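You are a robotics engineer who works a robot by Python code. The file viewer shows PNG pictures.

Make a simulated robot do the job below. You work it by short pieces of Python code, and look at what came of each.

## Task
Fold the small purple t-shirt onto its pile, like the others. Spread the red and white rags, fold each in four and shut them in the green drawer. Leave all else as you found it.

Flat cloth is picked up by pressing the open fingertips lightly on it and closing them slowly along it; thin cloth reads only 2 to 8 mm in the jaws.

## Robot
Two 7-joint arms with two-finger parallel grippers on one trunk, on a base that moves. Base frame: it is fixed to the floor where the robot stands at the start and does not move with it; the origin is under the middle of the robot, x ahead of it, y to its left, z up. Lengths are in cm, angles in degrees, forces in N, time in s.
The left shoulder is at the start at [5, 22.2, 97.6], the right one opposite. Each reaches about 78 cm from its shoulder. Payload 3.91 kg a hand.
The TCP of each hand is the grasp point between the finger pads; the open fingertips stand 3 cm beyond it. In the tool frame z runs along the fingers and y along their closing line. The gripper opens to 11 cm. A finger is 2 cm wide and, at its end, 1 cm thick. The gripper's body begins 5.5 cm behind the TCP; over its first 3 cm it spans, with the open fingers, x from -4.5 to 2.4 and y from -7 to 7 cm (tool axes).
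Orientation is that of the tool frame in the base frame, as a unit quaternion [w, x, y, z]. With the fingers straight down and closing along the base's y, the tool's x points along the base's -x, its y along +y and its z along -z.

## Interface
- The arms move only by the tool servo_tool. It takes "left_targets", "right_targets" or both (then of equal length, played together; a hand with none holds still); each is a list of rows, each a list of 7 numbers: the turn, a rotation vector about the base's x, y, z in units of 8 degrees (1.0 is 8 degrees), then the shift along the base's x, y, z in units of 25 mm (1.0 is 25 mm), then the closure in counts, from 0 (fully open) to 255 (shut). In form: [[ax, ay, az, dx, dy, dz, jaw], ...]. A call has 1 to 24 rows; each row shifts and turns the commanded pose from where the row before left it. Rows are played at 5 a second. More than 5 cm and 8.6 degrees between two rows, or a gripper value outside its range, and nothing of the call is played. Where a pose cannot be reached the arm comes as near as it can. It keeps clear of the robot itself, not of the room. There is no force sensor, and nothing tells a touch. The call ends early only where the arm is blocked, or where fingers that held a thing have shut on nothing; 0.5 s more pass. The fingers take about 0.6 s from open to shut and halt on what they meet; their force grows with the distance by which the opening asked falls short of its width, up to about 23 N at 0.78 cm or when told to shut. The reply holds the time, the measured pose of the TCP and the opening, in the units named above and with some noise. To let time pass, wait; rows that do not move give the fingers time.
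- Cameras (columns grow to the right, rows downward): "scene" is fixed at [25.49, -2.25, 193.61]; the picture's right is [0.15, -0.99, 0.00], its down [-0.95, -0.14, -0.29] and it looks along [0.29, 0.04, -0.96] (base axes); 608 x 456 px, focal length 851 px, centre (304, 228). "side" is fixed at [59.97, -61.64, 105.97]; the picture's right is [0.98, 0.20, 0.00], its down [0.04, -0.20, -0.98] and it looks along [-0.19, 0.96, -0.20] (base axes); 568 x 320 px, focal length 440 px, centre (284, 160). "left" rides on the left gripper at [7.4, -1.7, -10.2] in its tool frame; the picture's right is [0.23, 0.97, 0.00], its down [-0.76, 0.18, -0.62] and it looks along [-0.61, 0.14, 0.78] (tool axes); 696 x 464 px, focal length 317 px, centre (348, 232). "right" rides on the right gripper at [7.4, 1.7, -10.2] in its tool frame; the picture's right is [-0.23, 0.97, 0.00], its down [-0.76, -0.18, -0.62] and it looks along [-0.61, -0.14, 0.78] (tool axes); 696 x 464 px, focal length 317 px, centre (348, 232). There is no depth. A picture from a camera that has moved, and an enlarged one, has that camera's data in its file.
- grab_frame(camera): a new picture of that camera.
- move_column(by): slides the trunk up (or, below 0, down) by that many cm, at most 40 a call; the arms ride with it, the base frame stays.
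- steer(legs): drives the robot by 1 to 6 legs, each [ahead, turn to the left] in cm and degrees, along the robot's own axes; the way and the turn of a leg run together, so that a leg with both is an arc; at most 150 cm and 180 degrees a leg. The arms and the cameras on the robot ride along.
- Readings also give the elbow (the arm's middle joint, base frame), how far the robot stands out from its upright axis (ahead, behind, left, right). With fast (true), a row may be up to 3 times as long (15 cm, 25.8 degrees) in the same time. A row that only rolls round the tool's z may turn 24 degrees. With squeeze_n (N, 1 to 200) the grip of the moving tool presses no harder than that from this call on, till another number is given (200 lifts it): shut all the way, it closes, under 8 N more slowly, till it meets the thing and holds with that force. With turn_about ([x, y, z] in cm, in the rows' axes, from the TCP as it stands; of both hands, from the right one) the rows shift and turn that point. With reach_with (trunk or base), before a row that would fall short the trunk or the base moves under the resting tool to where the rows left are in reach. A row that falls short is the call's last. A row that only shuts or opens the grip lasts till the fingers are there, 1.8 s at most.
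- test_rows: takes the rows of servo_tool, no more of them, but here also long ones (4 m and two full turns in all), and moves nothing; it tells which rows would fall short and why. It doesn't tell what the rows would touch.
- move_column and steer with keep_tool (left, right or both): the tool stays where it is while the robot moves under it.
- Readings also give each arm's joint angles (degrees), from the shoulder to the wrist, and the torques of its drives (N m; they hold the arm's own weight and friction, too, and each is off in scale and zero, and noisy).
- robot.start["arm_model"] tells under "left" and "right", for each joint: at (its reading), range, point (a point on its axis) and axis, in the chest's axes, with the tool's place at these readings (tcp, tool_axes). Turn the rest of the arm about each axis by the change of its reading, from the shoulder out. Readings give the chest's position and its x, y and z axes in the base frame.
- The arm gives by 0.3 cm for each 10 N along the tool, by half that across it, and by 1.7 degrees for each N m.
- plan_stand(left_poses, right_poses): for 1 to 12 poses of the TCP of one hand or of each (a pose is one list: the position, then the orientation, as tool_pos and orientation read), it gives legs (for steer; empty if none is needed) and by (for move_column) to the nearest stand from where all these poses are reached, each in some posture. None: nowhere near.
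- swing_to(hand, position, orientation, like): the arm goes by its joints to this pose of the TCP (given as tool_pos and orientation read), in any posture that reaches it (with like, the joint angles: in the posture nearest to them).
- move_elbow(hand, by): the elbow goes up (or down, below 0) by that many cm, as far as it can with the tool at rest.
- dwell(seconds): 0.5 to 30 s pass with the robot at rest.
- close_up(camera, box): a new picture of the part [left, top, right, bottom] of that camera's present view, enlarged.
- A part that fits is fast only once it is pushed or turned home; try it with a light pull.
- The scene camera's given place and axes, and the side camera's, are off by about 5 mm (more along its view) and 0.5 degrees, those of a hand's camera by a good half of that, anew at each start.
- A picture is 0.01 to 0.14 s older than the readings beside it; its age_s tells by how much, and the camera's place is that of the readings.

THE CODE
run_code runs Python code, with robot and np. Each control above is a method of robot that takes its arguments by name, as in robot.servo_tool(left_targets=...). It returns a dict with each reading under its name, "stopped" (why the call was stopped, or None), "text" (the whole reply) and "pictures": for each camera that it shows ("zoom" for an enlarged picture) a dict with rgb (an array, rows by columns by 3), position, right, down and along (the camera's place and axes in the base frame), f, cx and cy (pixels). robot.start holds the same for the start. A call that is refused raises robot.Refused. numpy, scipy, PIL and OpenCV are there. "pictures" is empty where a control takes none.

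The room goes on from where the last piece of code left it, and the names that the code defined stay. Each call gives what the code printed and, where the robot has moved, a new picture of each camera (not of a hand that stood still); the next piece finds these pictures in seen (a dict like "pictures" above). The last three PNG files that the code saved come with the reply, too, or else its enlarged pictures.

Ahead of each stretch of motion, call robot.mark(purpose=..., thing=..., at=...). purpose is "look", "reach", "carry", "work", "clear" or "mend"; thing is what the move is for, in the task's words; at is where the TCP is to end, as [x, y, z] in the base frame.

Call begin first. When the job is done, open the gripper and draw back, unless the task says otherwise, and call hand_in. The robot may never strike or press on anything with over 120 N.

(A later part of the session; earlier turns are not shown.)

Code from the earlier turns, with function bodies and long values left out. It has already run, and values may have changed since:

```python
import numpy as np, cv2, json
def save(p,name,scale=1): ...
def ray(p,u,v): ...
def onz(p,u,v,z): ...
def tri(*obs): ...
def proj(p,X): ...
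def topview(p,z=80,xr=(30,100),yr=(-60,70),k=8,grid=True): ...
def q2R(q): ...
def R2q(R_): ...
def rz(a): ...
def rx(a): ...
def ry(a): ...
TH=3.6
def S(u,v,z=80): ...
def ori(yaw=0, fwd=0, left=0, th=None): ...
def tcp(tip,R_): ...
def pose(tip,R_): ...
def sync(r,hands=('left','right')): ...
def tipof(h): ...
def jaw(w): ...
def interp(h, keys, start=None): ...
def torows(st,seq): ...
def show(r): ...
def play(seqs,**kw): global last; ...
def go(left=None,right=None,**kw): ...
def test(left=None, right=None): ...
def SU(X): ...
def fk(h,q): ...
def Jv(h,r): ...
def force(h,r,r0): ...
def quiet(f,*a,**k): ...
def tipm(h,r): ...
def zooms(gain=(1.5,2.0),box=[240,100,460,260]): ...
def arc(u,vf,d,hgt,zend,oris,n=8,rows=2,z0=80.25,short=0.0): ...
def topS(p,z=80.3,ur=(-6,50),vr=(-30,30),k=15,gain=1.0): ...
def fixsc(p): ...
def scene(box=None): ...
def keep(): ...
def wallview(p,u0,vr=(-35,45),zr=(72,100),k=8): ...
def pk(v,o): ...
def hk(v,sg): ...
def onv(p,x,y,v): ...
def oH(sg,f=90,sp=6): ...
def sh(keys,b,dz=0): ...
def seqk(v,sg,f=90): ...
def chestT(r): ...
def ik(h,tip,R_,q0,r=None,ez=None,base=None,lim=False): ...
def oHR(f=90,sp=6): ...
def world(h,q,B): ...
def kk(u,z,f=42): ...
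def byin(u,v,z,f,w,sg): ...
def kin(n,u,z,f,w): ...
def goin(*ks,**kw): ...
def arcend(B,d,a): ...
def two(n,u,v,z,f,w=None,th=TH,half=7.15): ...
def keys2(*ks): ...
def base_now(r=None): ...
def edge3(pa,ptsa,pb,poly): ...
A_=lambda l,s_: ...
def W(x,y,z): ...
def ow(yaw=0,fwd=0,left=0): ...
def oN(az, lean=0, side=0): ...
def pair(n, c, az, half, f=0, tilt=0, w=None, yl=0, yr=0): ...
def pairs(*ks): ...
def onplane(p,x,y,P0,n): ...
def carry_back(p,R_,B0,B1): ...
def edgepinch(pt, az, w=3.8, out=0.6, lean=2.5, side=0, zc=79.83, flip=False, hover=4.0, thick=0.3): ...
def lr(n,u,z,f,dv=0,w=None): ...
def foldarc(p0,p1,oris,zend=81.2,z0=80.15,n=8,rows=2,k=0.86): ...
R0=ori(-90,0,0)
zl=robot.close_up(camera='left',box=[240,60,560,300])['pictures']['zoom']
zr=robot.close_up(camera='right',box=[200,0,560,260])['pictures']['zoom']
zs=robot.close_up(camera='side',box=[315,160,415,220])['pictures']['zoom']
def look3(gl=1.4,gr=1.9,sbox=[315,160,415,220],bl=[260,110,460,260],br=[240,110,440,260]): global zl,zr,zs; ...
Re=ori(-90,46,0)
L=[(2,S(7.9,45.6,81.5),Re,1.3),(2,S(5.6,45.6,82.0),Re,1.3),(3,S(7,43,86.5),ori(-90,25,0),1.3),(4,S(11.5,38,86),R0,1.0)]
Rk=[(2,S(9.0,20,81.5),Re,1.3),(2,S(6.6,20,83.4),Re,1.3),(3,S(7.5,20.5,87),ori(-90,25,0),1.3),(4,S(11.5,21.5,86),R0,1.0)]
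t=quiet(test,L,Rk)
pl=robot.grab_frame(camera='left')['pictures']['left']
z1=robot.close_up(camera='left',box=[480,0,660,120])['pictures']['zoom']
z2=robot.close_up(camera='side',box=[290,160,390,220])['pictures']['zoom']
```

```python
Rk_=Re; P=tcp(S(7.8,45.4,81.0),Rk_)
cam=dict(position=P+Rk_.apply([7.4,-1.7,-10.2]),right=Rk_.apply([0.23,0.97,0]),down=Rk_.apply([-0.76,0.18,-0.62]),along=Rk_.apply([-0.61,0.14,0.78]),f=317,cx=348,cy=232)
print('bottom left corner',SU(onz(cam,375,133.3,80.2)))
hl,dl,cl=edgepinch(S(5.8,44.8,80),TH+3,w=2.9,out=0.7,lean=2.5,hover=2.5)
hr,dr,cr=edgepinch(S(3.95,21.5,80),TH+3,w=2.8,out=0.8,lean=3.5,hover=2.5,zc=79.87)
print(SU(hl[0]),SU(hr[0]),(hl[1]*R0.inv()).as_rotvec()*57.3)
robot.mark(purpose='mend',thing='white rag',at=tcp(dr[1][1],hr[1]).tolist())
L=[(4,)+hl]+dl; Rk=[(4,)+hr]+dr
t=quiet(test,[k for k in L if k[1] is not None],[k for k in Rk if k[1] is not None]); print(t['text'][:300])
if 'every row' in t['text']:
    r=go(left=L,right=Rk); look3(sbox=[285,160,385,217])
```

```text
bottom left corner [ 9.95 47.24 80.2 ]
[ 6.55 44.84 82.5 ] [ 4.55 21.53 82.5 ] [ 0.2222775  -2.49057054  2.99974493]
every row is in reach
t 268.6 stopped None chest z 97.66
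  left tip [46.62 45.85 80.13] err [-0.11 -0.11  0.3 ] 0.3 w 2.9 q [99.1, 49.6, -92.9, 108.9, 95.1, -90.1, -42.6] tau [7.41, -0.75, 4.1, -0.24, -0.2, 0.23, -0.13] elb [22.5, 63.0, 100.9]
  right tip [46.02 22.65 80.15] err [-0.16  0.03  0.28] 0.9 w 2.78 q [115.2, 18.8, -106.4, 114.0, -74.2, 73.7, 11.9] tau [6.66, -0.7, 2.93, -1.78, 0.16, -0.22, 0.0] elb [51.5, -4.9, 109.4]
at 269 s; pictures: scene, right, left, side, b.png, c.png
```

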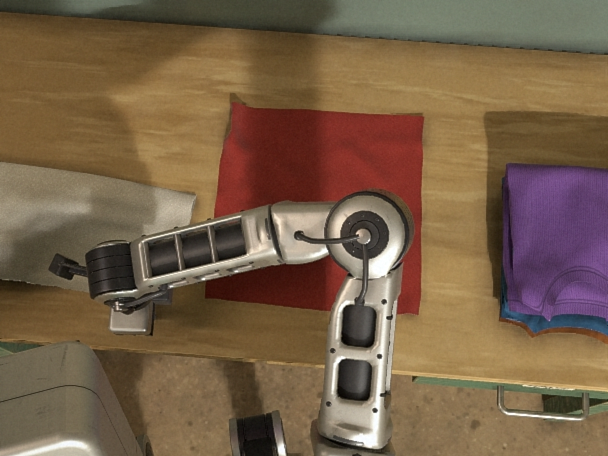

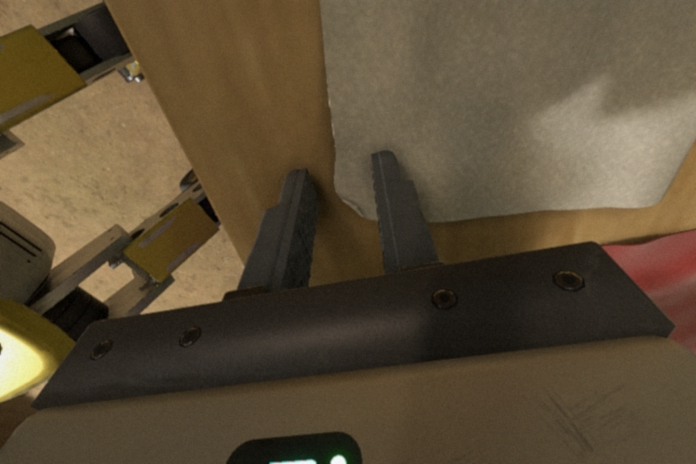

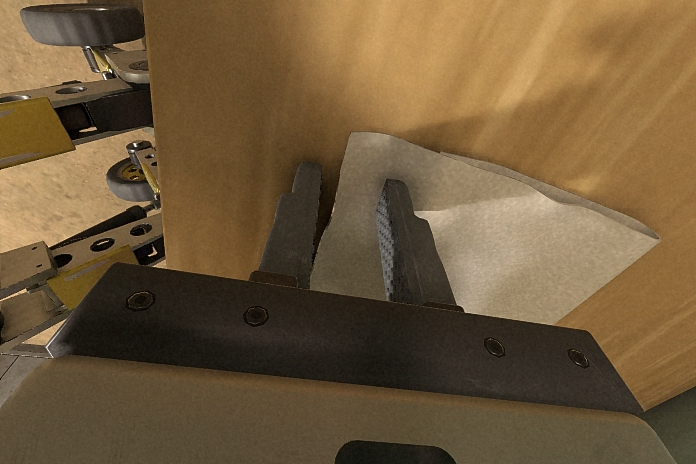

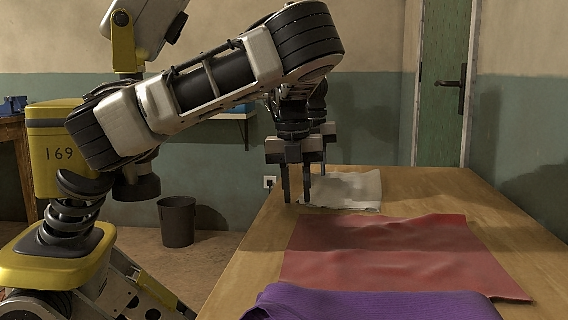

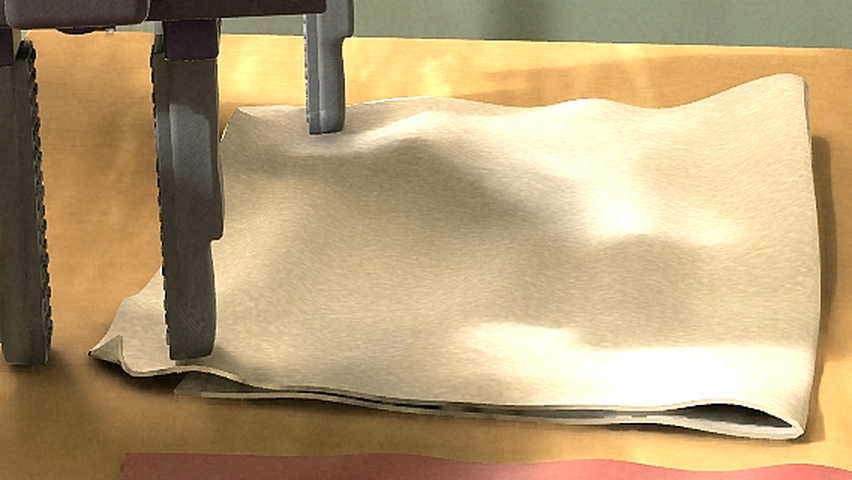

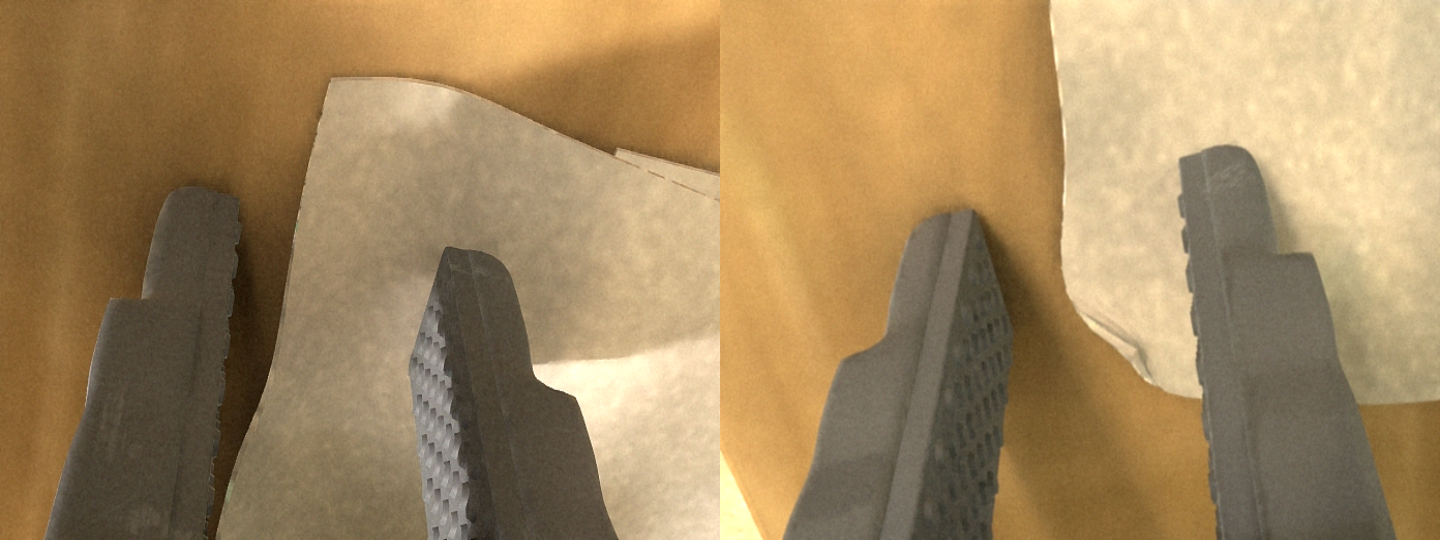

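```python
r=go(left=cl,right=cr)
print(SU(tipof('left')),SU(tipof('right')))
if min(r['left_grip_width'],r['right_grip_width'])>0.12:
    A=TH+7   # forward direction of the bottom layer
    n_=rz(A).apply([1,0,0]); l_=rz(A).apply([0,1,0])
    EL=S(9.95,47.24,0); ER=S(6.05,18.3,0)
    gl=EL-l_*2.3; gr=ER+l_*2.7
    print('sep now',np.linalg.norm(tipof('left')-tipof('right')),'sep planned',np.linalg.norm(gl-gr))
    look3(sbox=[285,160,385,217])
```

```text
t 272.0 stopped None chest z 97.63
  left tip [47.73 45.95 80.16] err [-0.14 -0.15  0.25] 0.3 w 0.19 q [98.8, 48.0, -92.7, 106.2, 94.9, -90.3, -43.8] tau [9.35, 0.06, 4.09, 0.15, -0.01, 0.13, -0.12] elb [23.3, 62.6, 100.8]
  right tip [47.13 22.8  80.17] err [-0.17  0.05  0.22] 1.1 w 0.19 q [114.9, 19.2, -106.6, 112.5, -74.8, 74.1, 10.0] tau [6.9, -0.27, 2.8, -1.77, 0.37, -0.14, -0.02] elb [51.6, -5.1, 109.2]
[ 7.7  44.9  79.91] [ 5.65 21.59 79.95]
sep now 23.4004456574635 sep planned 24.397615623412925
at 272 s; pictures: scene, right, left, side, b.png, c.png
```

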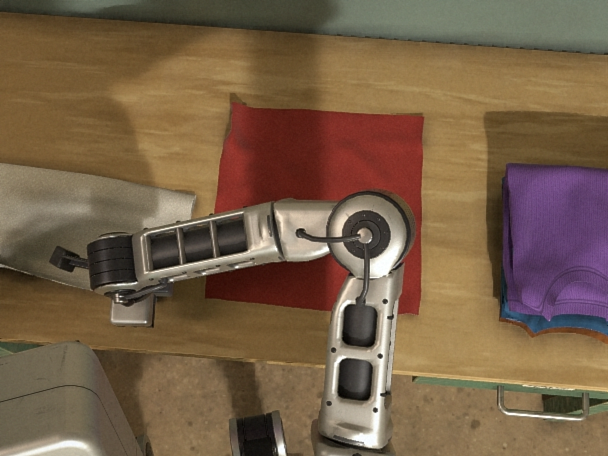

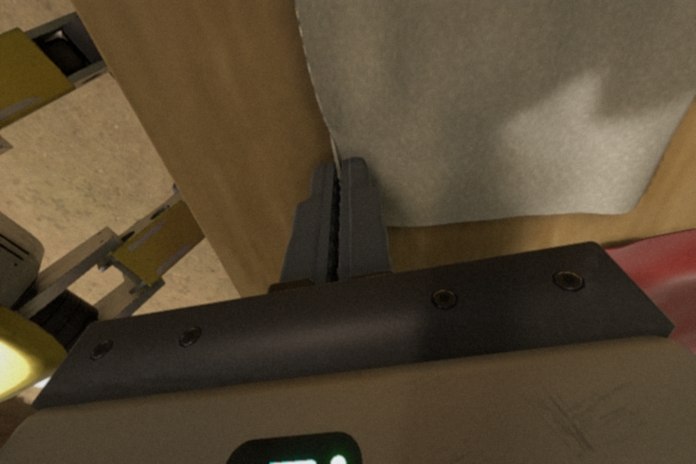

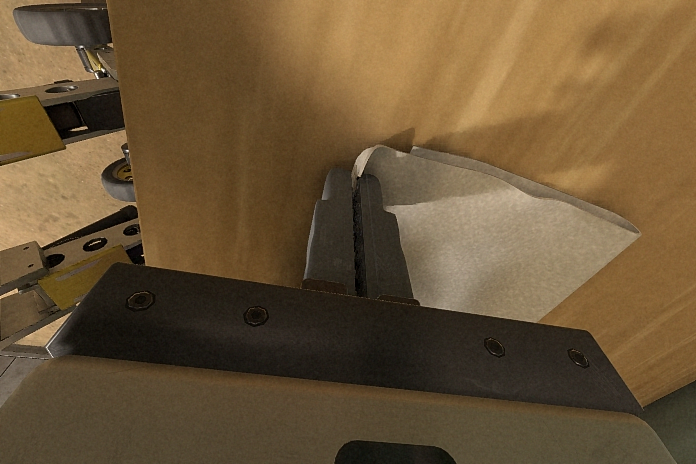

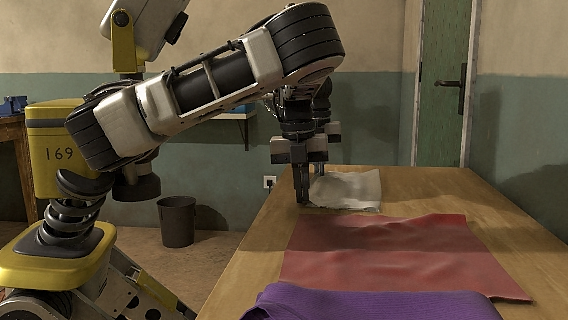

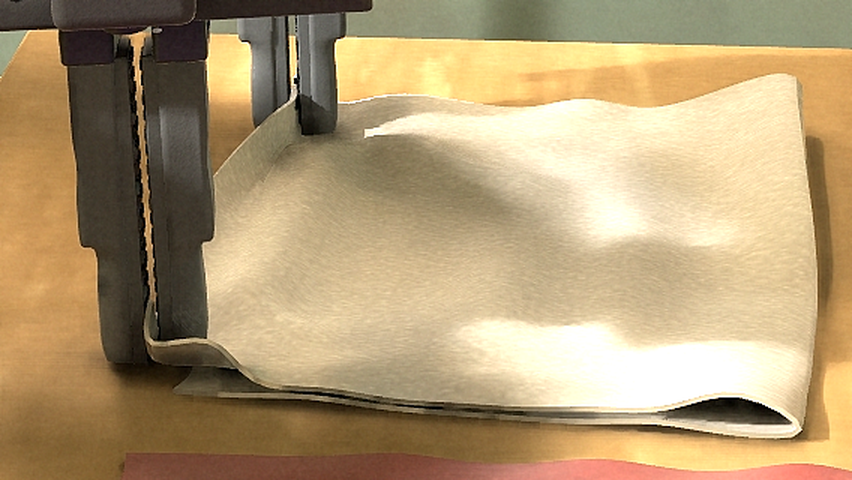

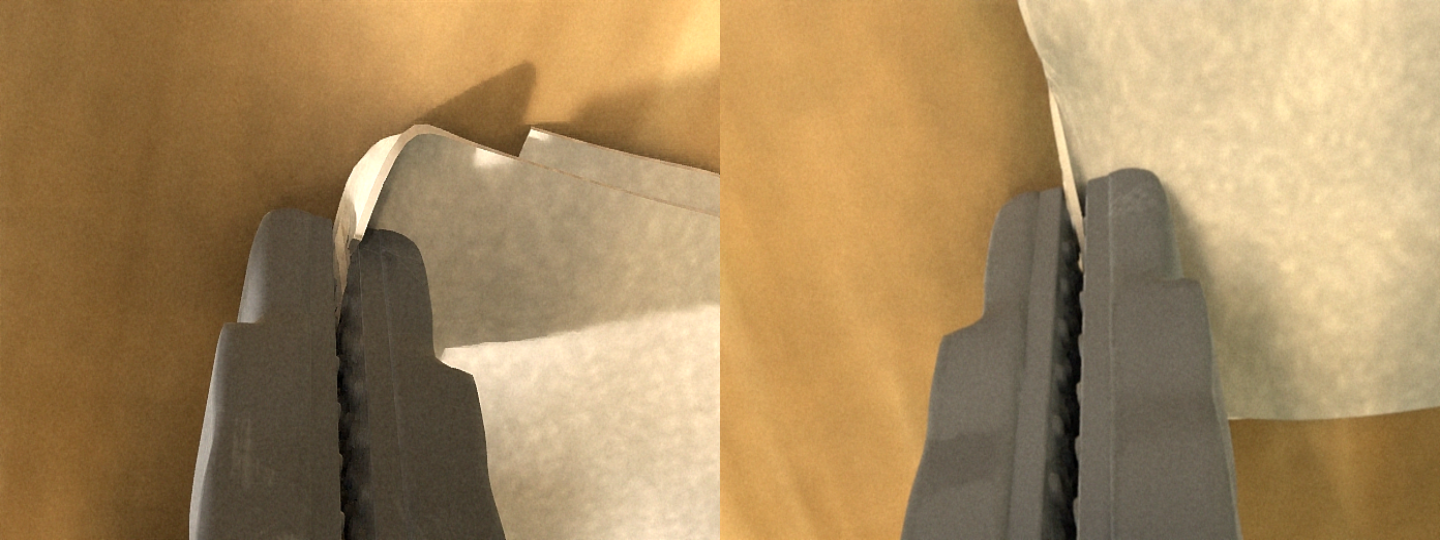

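```python
A=TH+7.6; n_=rz(A).apply([1,0,0]); l_=rz(A).apply([0,1,0]); C0=S(8.0,32.8,0)
def K2(n,d,z,f,w=0,dl=0,hl_=12.1,hr_=11.8):
    R_=ori(-90,f,0,th=A)
    return (n,C0+n_*(d+dl)+l_*hl_+W(0,0,z),R_,w),(n,C0+n_*(d-dl)-l_*hr_+W(0,0,z),R_,w)
ks=[K2(3,0.0,84,5,dl=-0.4),K2(2,4.5,88.3,12),K2(2,9.5,91.3,20),K2(2,14.5,92.3,26),K2(3,18.5,91.0,30)]
L=[k[0] for k in ks]; Rk=[k[1] for k in ks]
robot.mark(purpose='mend',thing='white rag',at=tcp(Rk[-1][1],Rk[-1][2]).tolist())
t=quiet(test,L,Rk); print(t['text'][:300])
if 'every row' in t['text']:
    r=go(left=L,right=Rk); look3(sbox=[290,115,460,220],bl=[0,0,464,348],br=[0,0,464,348])
    sc=scene([0,80,260,330]); save(topS(sc,80.15,(0,36),(10,50),20),'a.png')
```

```text
every row is in reach
t 274.9 stopped None chest z 97.62
  left tip [64.62 49.32 90.91] err [-0.1  -0.17 -0.09] 0.3 w 0.19 q [104.4, 35.7, -88.6, 81.5, 81.5, -77.9, -50.4] tau [14.21, 1.07, 5.84, -0.9, -0.76, 0.33, -0.16] elb [28.1, 58.9, 104.0]
  right tip [69.24 26.13 90.94] err [-0.11  0.05 -0.06] 0.7 w 0.19 q [118.5, 16.6, -107.8, 81.0, -89.7, 74.6, -19.1] tau [10.54, 0.8, 3.41, -3.15, -0.81, -0.04, 0.02] elb [50.7, -4.0, 111.0]
at 275 s; pictures: scene, right, left, side, b.png, c.png, a.png
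```

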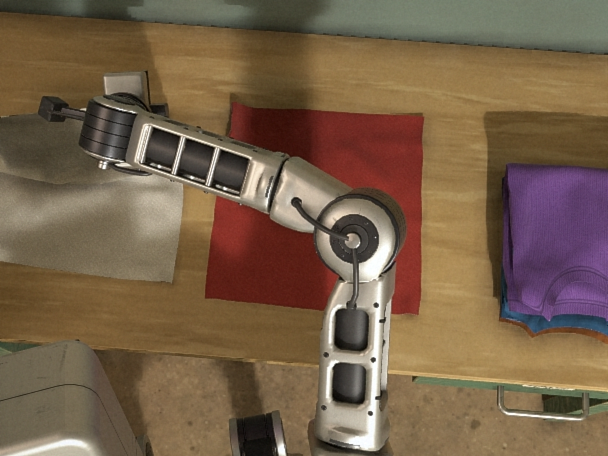

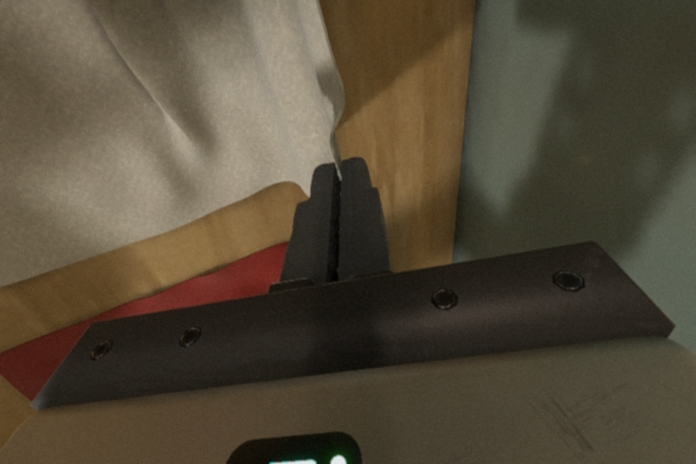

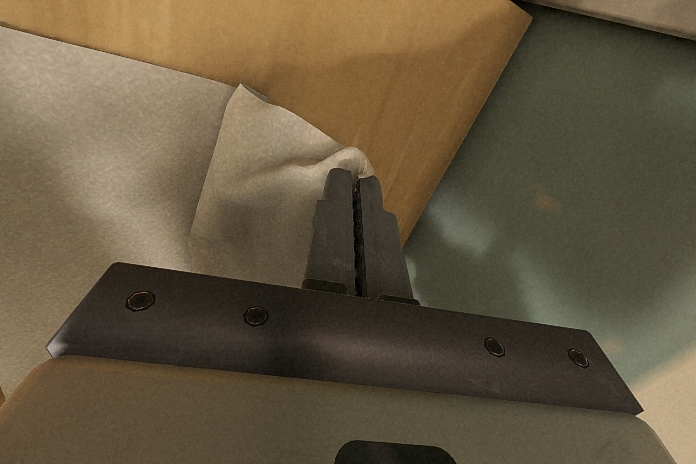

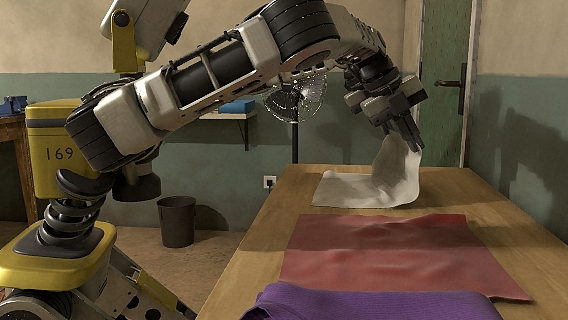

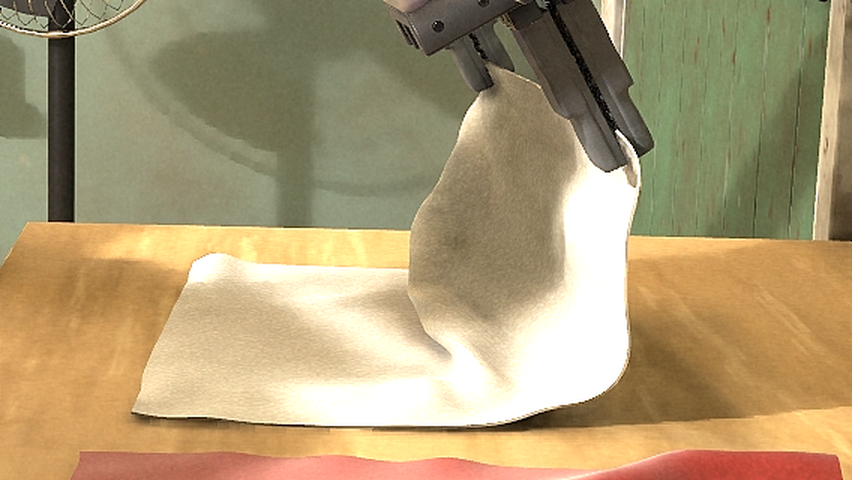

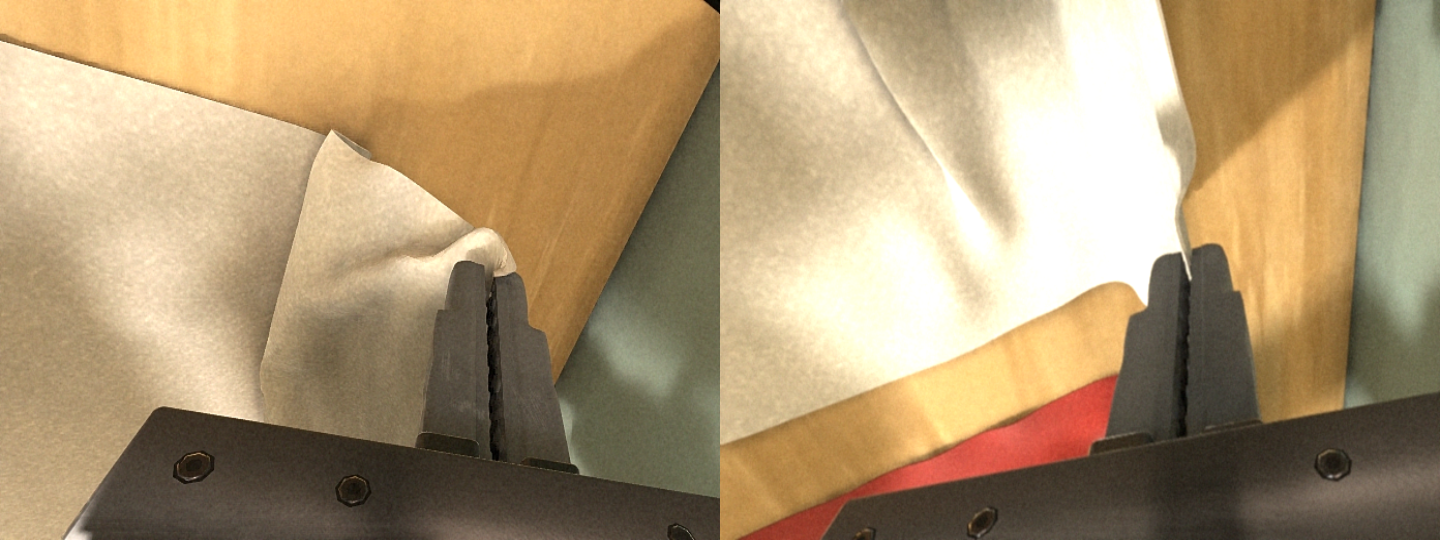

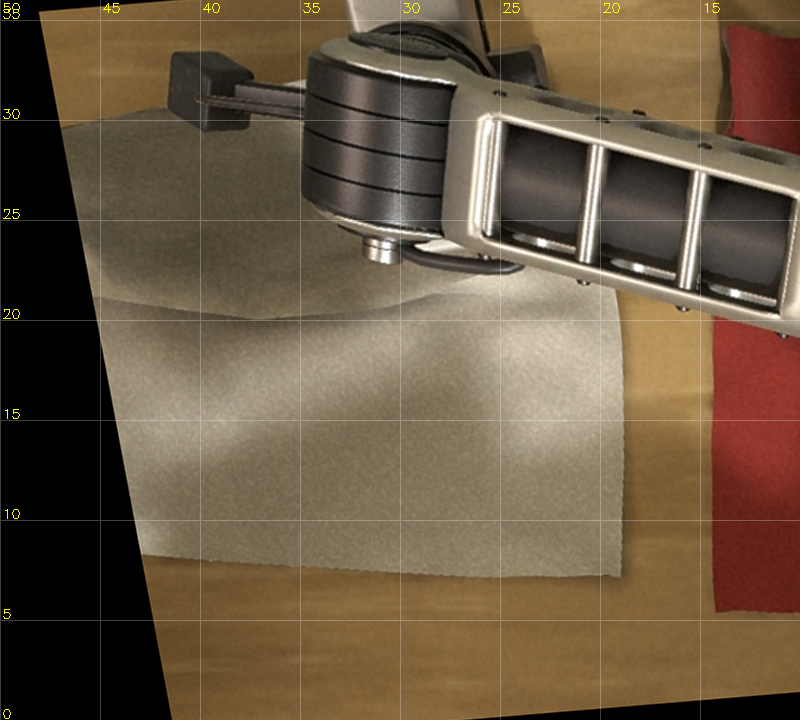

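```python
A=TH-3.5; n_=rz(A).apply([1,0,0]); l_=rz(A).apply([0,1,0]); C0=S(7.8,33.4,0)
ks=[K2(4,19.8,91.0,30,dl=0.3)]
L=[k[0] for k in ks]; Rk=[k[1] for k in ks]; print(SU(L[0][1]),SU(Rk[0][1]))
robot.mark(purpose='mend',thing='white rag',at=tcp(Rk[-1][1],Rk[-1][2]).tolist())
t=quiet(test,L,Rk); print(t['text'][:300])
if 'every row' in t['text']:
    r=go(left=L,right=Rk); look3(sbox=[290,115,460,220],bl=[0,0,464,348],br=[0,0,464,348])
    sc=scene([0,80,260,330]); save(topS(sc,80.15,(0,36),(10,50),20),'a.png')
```

```text
[28.6  44.25 91.  ] [26.54 20.43 91.  ]
every row is in reach
t 276.3 stopped None chest z 97.62
  left tip [68.63 46.6  90.9 ] err [-0.12 -0.15 -0.09] 0.6 w 0.19 q [102.1, 27.8, -86.1, 69.0, 85.0, -75.3, -65.6] tau [14.5, 1.38, 5.45, -0.56, -0.63, 0.55, -0.21] elb [31.3, 56.2, 103.5]
  right tip [68.06 22.92 90.94] err [-0.15  0.01 -0.06] 0.9 w 0.19 q [121.1, 18.9, -109.5, 86.6, -90.0, 79.1, -6.3] tau [10.66, 0.38, 3.47, -3.43, -0.71, 0.2, -0.01] elb [50.3, -5.4, 111.9]
at 276 s; pictures: scene, right, left, side, b.png, c.png, a.png
```

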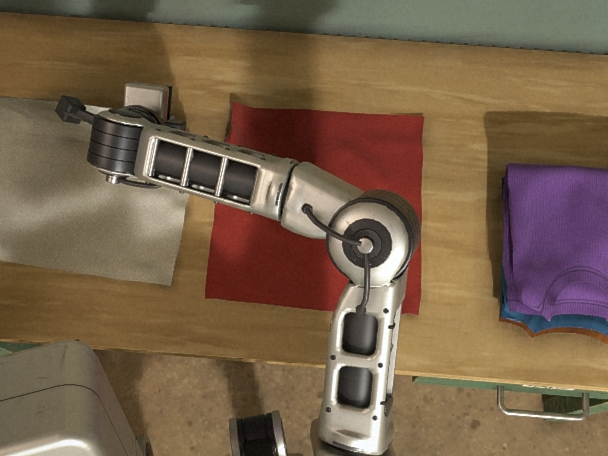

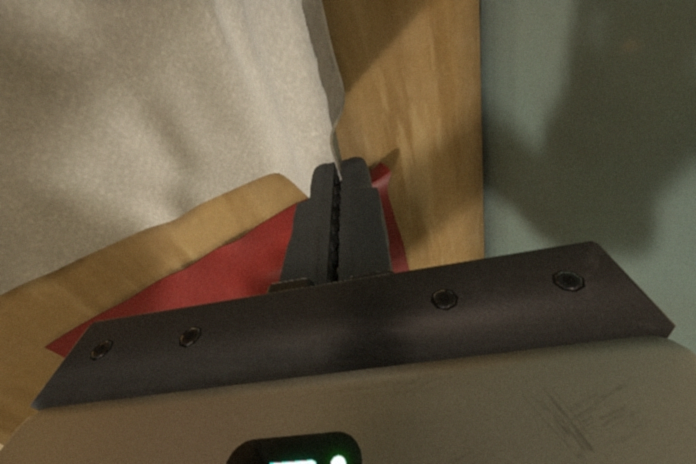

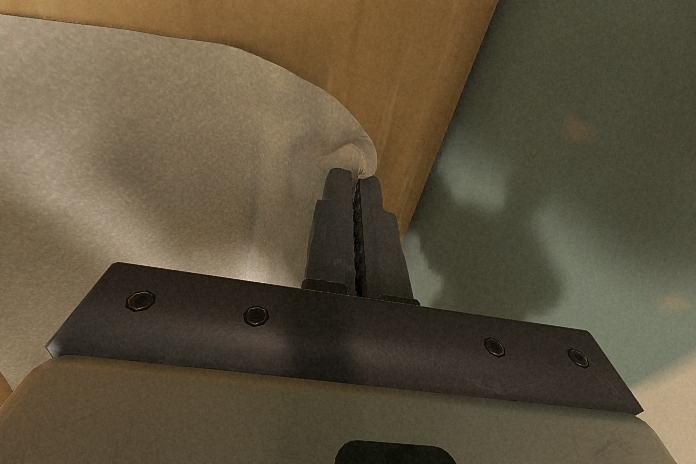

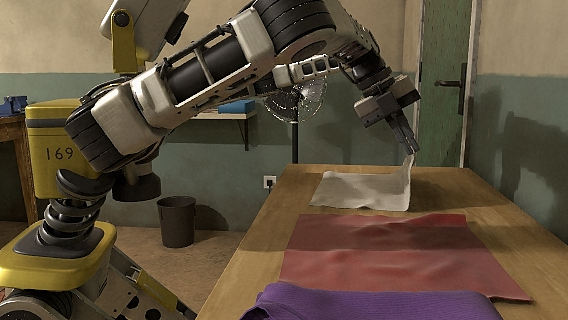

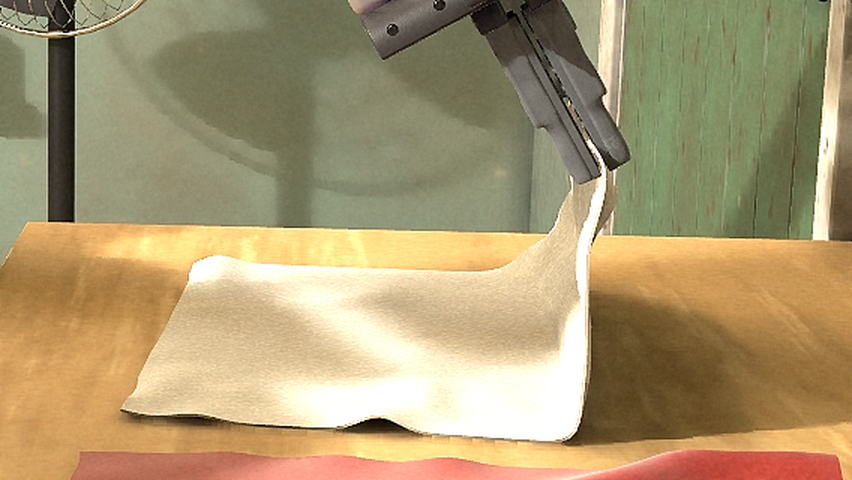

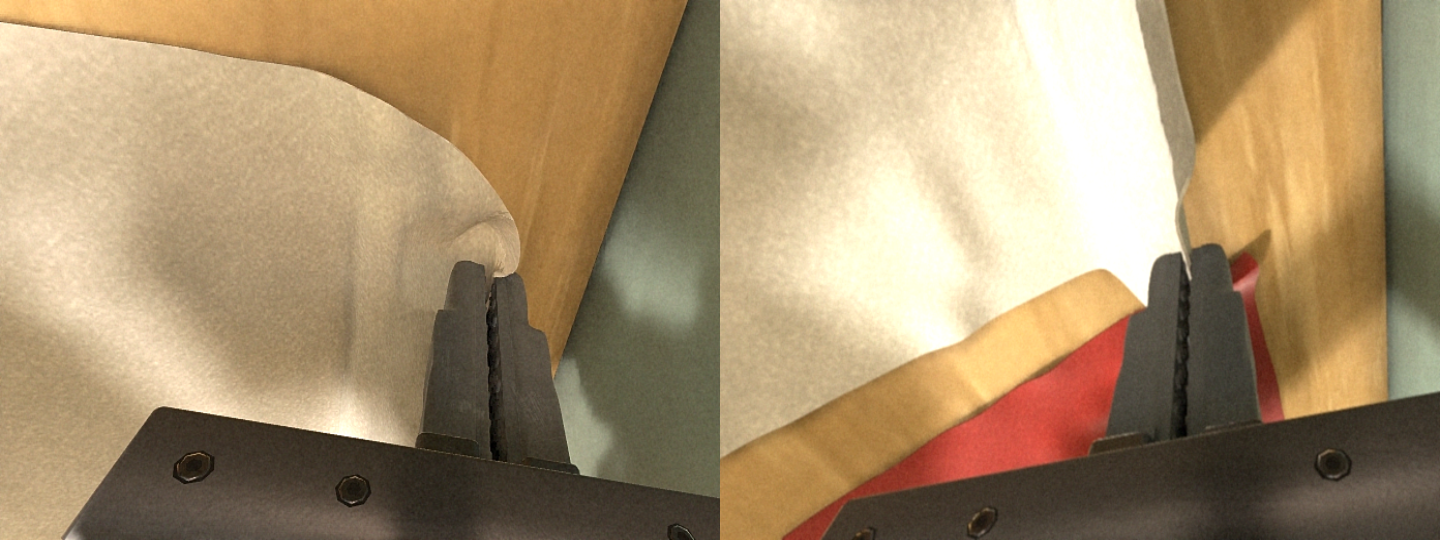

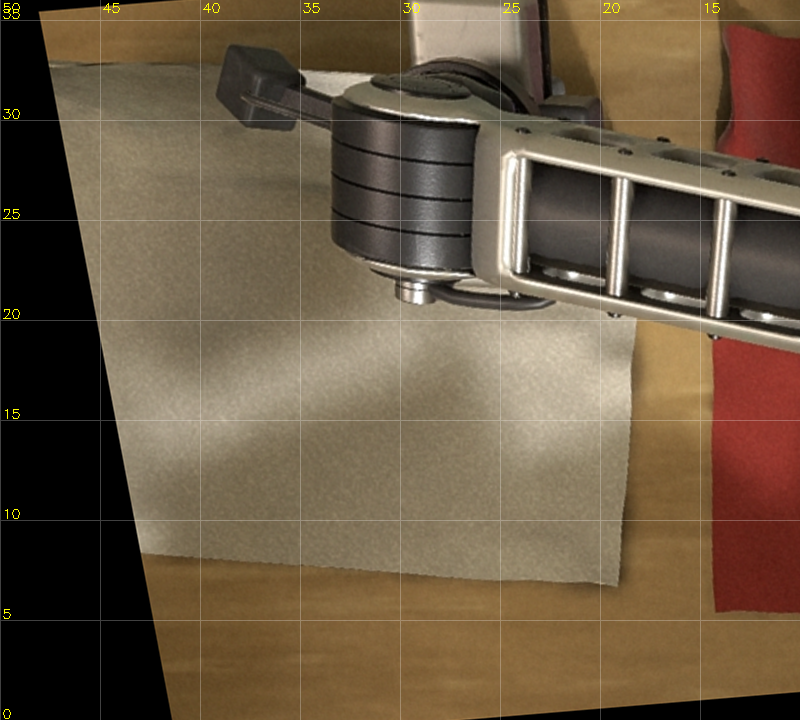

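```python
A=TH-3.85; n_=rz(A).apply([1,0,0]); l_=rz(A).apply([0,1,0]); C0=S(7.7,33.6,0)
ks=[K2(3,14,91.0,38),K2(3,9.5,86.5,46),K2(4,4.8,81.9,46)]
L=[k[0] for k in ks]; Rk=[k[1] for k in ks]
robot.mark(purpose='work',thing='white rag',at=tcp(Rk[-1][1],Rk[-1][2]).tolist())
t=quiet(test,L,Rk); print(t['text'][:300])
if 'every row' in t['text']:
    r=go(left=L,right=Rk); look3(sbox=[300,155,410,217],bl=[260,80,500,260],br=[200,0,500,225])
    sc=scene([0,80,260,330]); save(topS(sc,80.3,(0,32),(12,48),24),'a.png')
```

```text
every row is in reach
t 278.9 stopped None chest z 97.68
  left tip [53.25 46.76 81.85] err [-0.17 -0.13 -0.03] 0.5 w 0.19 q [90.2, 64.5, -91.2, 127.2, 53.9, -58.0, -35.4] tau [9.29, 0.63, 6.25, -0.13, -0.78, 0.36, -0.23] elb [15.4, 65.5, 97.7]
  right tip [53.17 23.07 81.81] err [-0.15  0.04 -0.08] 0.6 w 0.19 q [122.2, 5.1, -116.2, 122.3, -108.6, 85.4, 45.7] tau [7.79, 2.09, 3.15, -2.59, -0.4, 0.42, -0.04] elb [48.7, 1.5, 112.8]
at 279 s; pictures: scene, right, left, side, b.png, c.png, a.png
```

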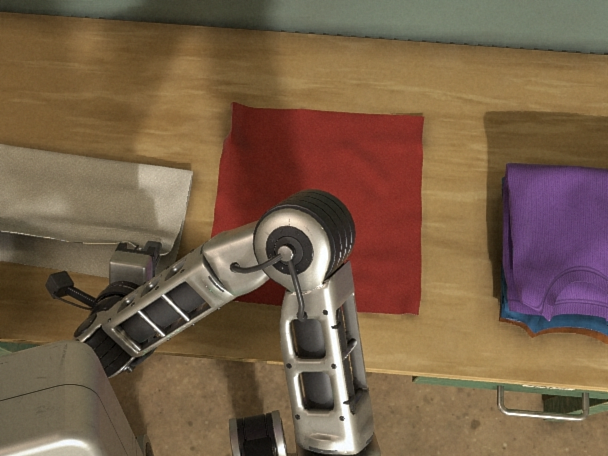

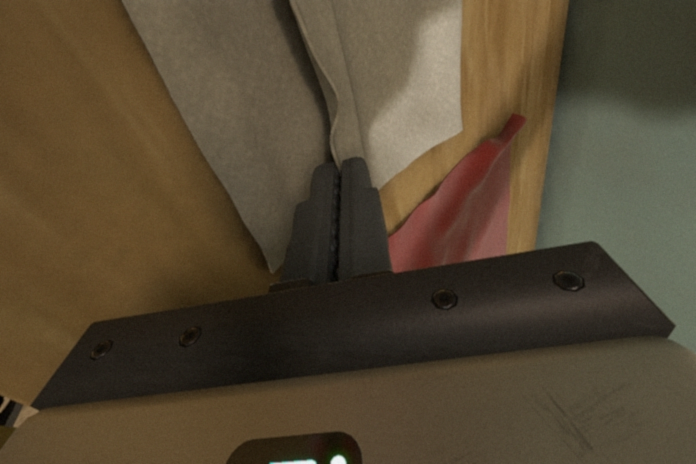

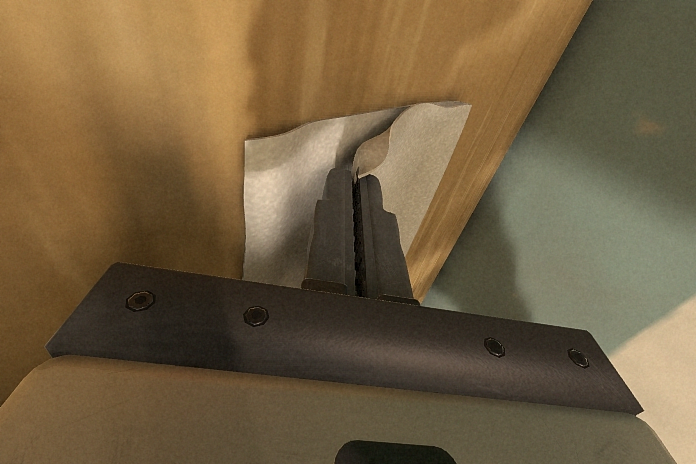

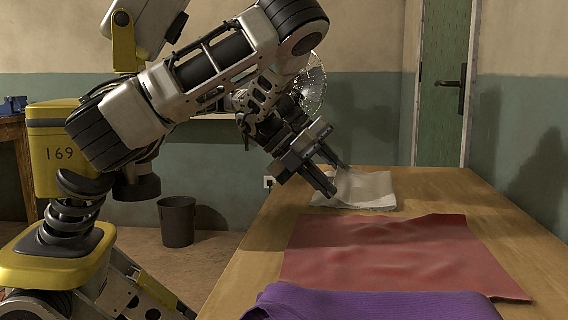

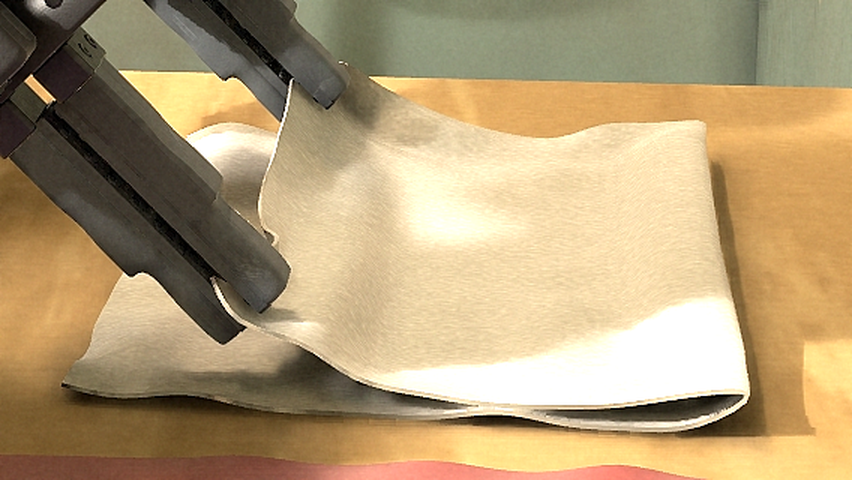

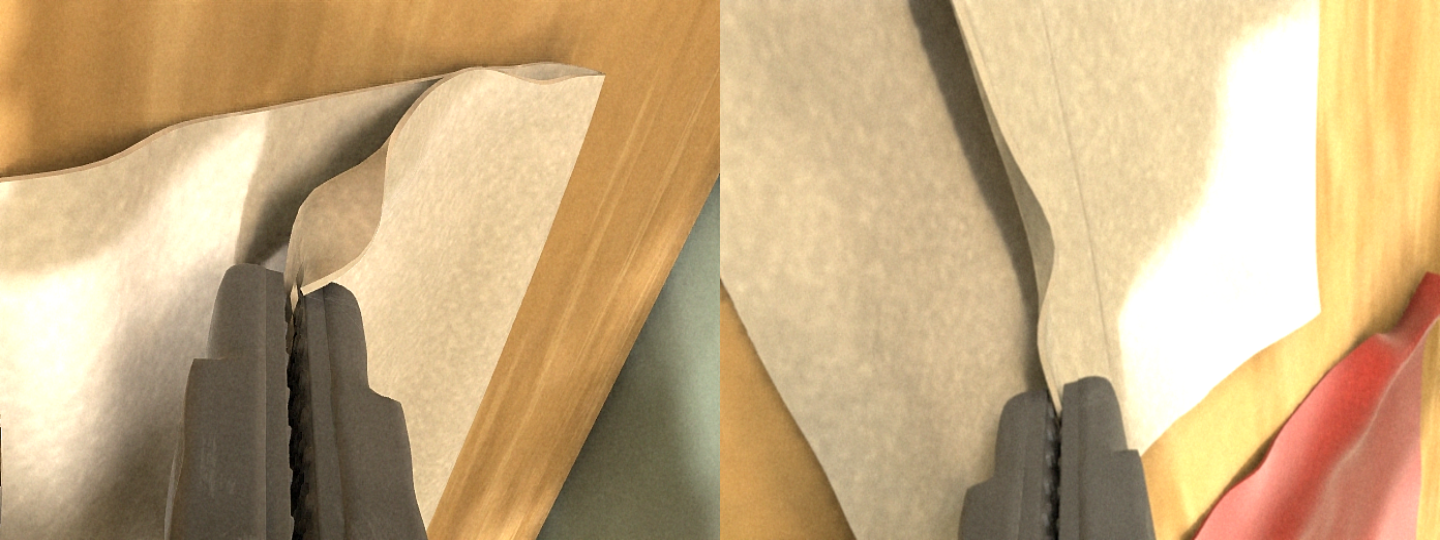

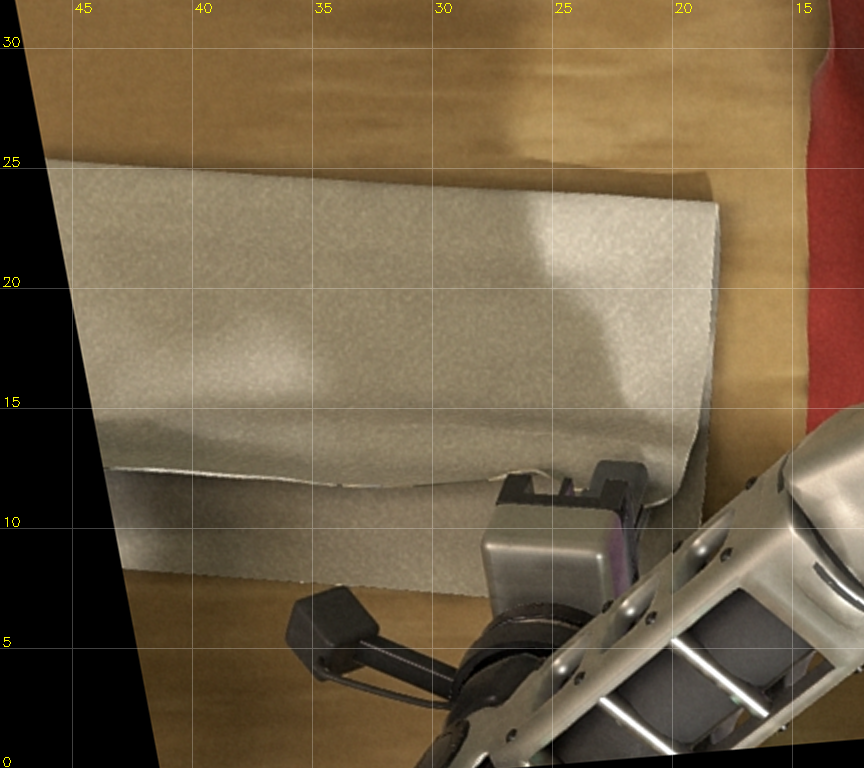

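```python
ks=[K2(3,2.2,81.5,46)]
L=[k[0] for k in ks]; Rk=[k[1] for k in ks]
robot.mark(purpose='work',thing='white rag',at=tcp(Rk[-1][1],Rk[-1][2]).tolist())
r=go(left=L,right=Rk); look3(sbox=[300,155,410,217],bl=[220,80,500,290],br=[200,60,500,285])
sc=scene([0,80,260,330]); save(topS(sc,80.3,(0,32),(12,48),24),'a.png')
```

```text
t 280.0 stopped None chest z 97.68
  left tip [50.74 46.8  81.47] err [-0.09 -0.1  -0.03] 0.3 w 0.19 q [89.1, 69.1, -91.2, 132.6, 51.9, -57.9, -34.2] tau [8.53, 0.46, 6.05, -0.68, -0.75, 0.42, -0.25] elb [13.1, 65.8, 97.4]
  right tip [50.61 23.08 81.4 ] err [-0.11  0.04 -0.09] 0.7 w 0.19 q [121.9, 2.2, -114.3, 124.6, -107.1, 87.9, 50.2] tau [7.66, 2.05, 2.75, -2.46, -0.43, 0.51, -0.01] elb [48.3, 3.0, 112.7]
at 280 s; pictures: scene, right, left, side, b.png, c.png, a.png
```

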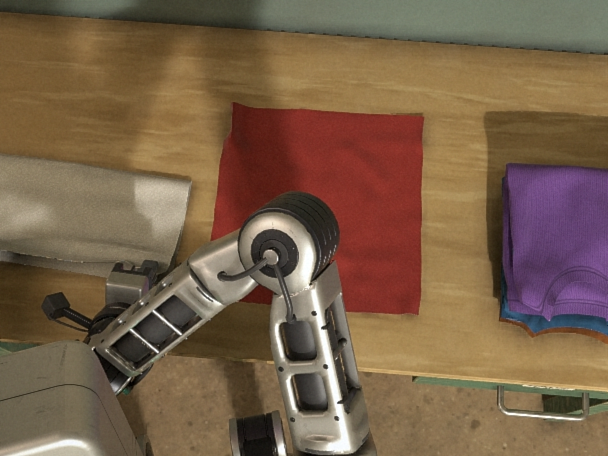

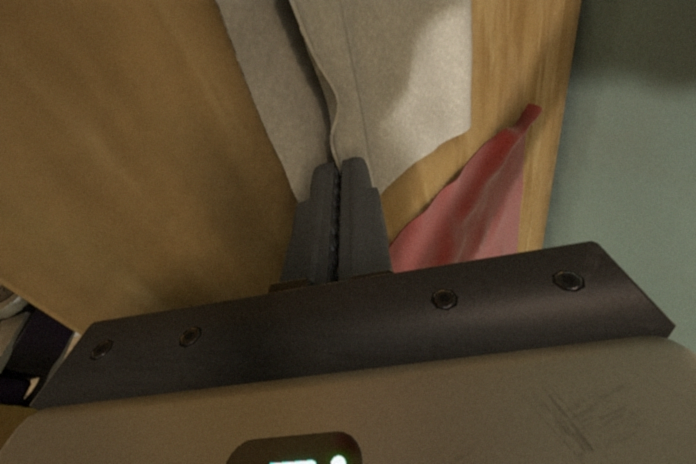

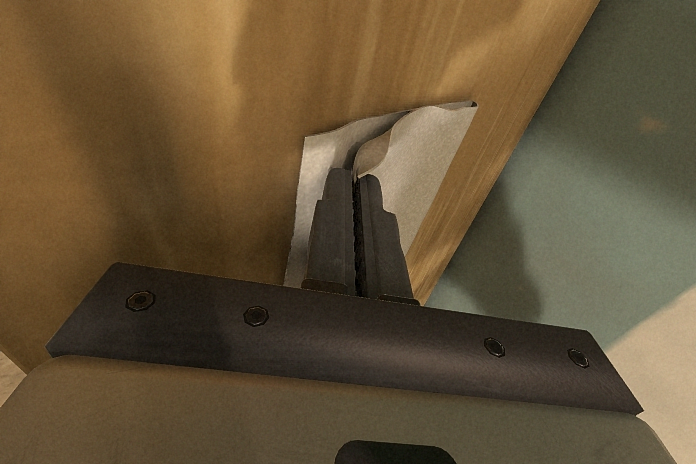

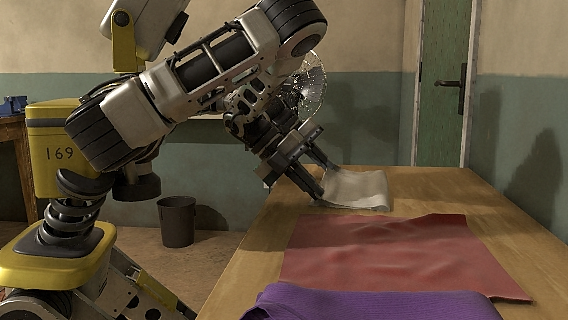

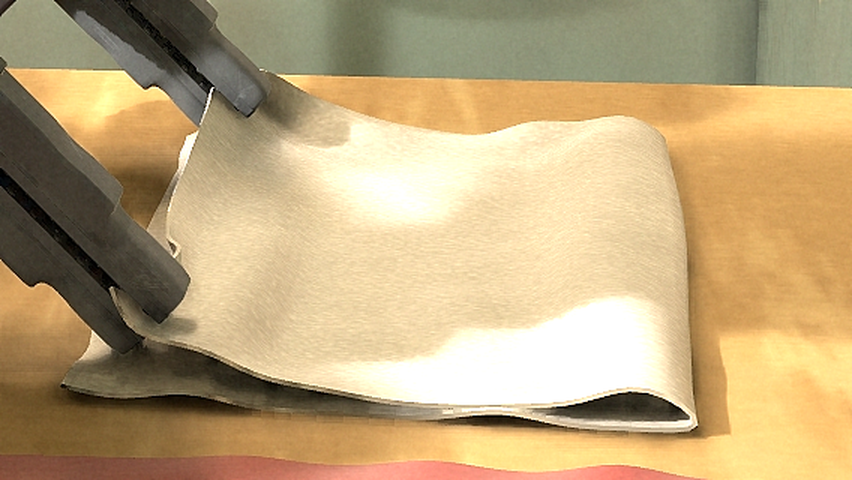

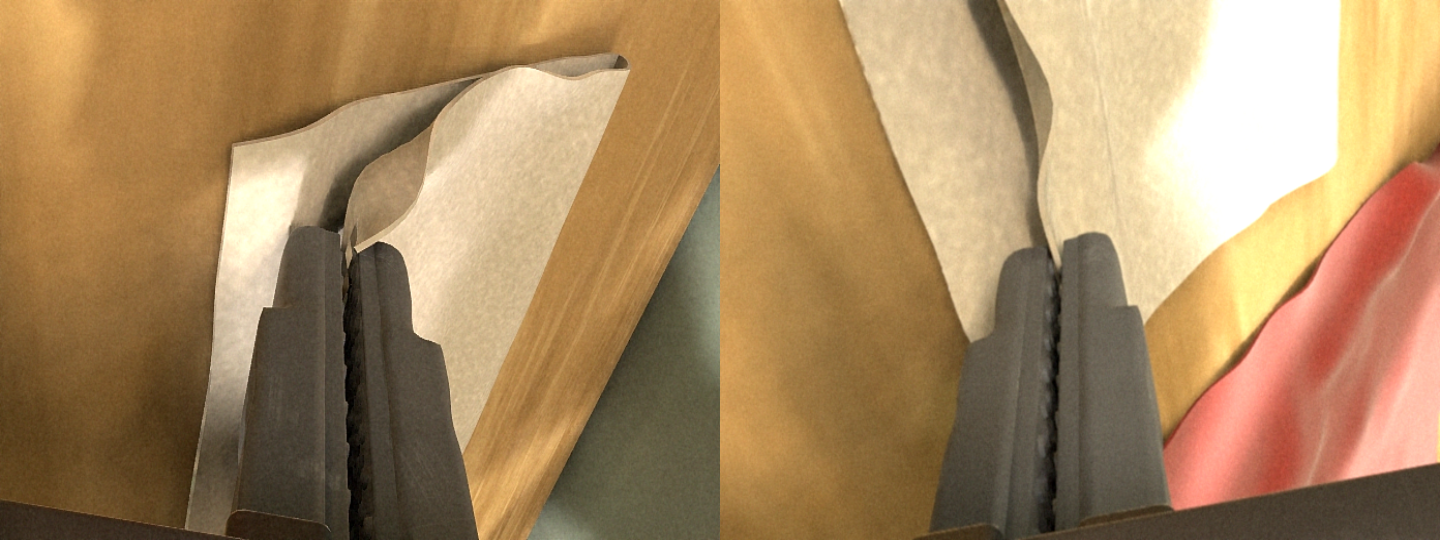

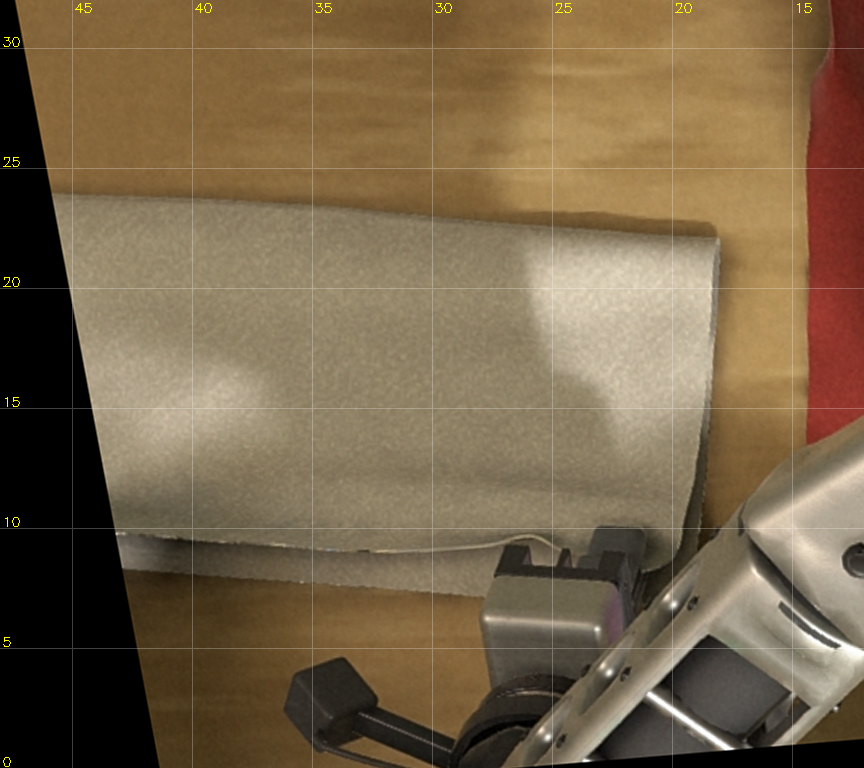

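```python
Lt=[(1,S(8,45.5,84),ori(-90,46,0),1.3),(1,S(12,46,88),ori(-50,20,0),3),(1,S(16.3,47,84),ori(0,0,0),3),(1,S(16.3,46,80.2),ori(0,0,0),3),(1,S(15.5,33,92),ori(0,0,25),0),(1,S(14.7,21,81.5),ori(0,0,46),0),(1,S(14.7,17,84),ori(0,0,46),0)]
t=test(Lt,None)
print(robot.start['arm_model']['left'])
```

```text
(h, tip, R_, q0, r=None, ez=None, base=None, lim=False)
left hand would fall short: row 6, 7 (row 6: joint 2, 6 at its end (1 is at the shoulder); short by 2.7 cm and 3.0 degrees; no clear posture reaches the last pose from here; it does with the tool turned by [-30.0, -2.0, 0.0] degrees about the base axes; with reach_with the robot looks for a place from which the rows are in reach)
{'at': [121.57, 36.61, -102.98, 87.07, 114.61, -97.76, 49.14], 'range': [[-66.0, 170.0], [-23.0, 147.0], [-147.0, 147.0], [2.0, 144.0], [-164.0, 164.0], [-115.0, 115.0], [-172.0, 172.0]], 'point': [[5.0, 15.78, 0.0], [5.0, 22.22, 0.0], [11.11, 27.55, 3.75], [26.58, 38.41, 12.73], [33.84, 32.76, 14.8], [46.51, 18.06, 17.42], [46.52, 18.07, 11.92]], 'axis': [[0.0, -1.0, 0.0], [-0.5235, 0.0, 0.852], [-0.6839, -0.5964, -0.4202], [0.396, 0.1803, -0.9004], [-0.6469, 0.7506, -0.1342], [-0.7574, -0.653, -0.0014], [-0.0005, -0.0015, 1.0]], 'slides': [False, False, False, False, False, False, False], 'tcp': [46.52, 18.09, -1.58], 'tool_axes': [[-1.0, 0.0016, -0.0005], [0.0016, 1.0, 0.0015], [0.0005, 0.0015, -1.0]]}
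at 280 s; pictures: scene, side
```

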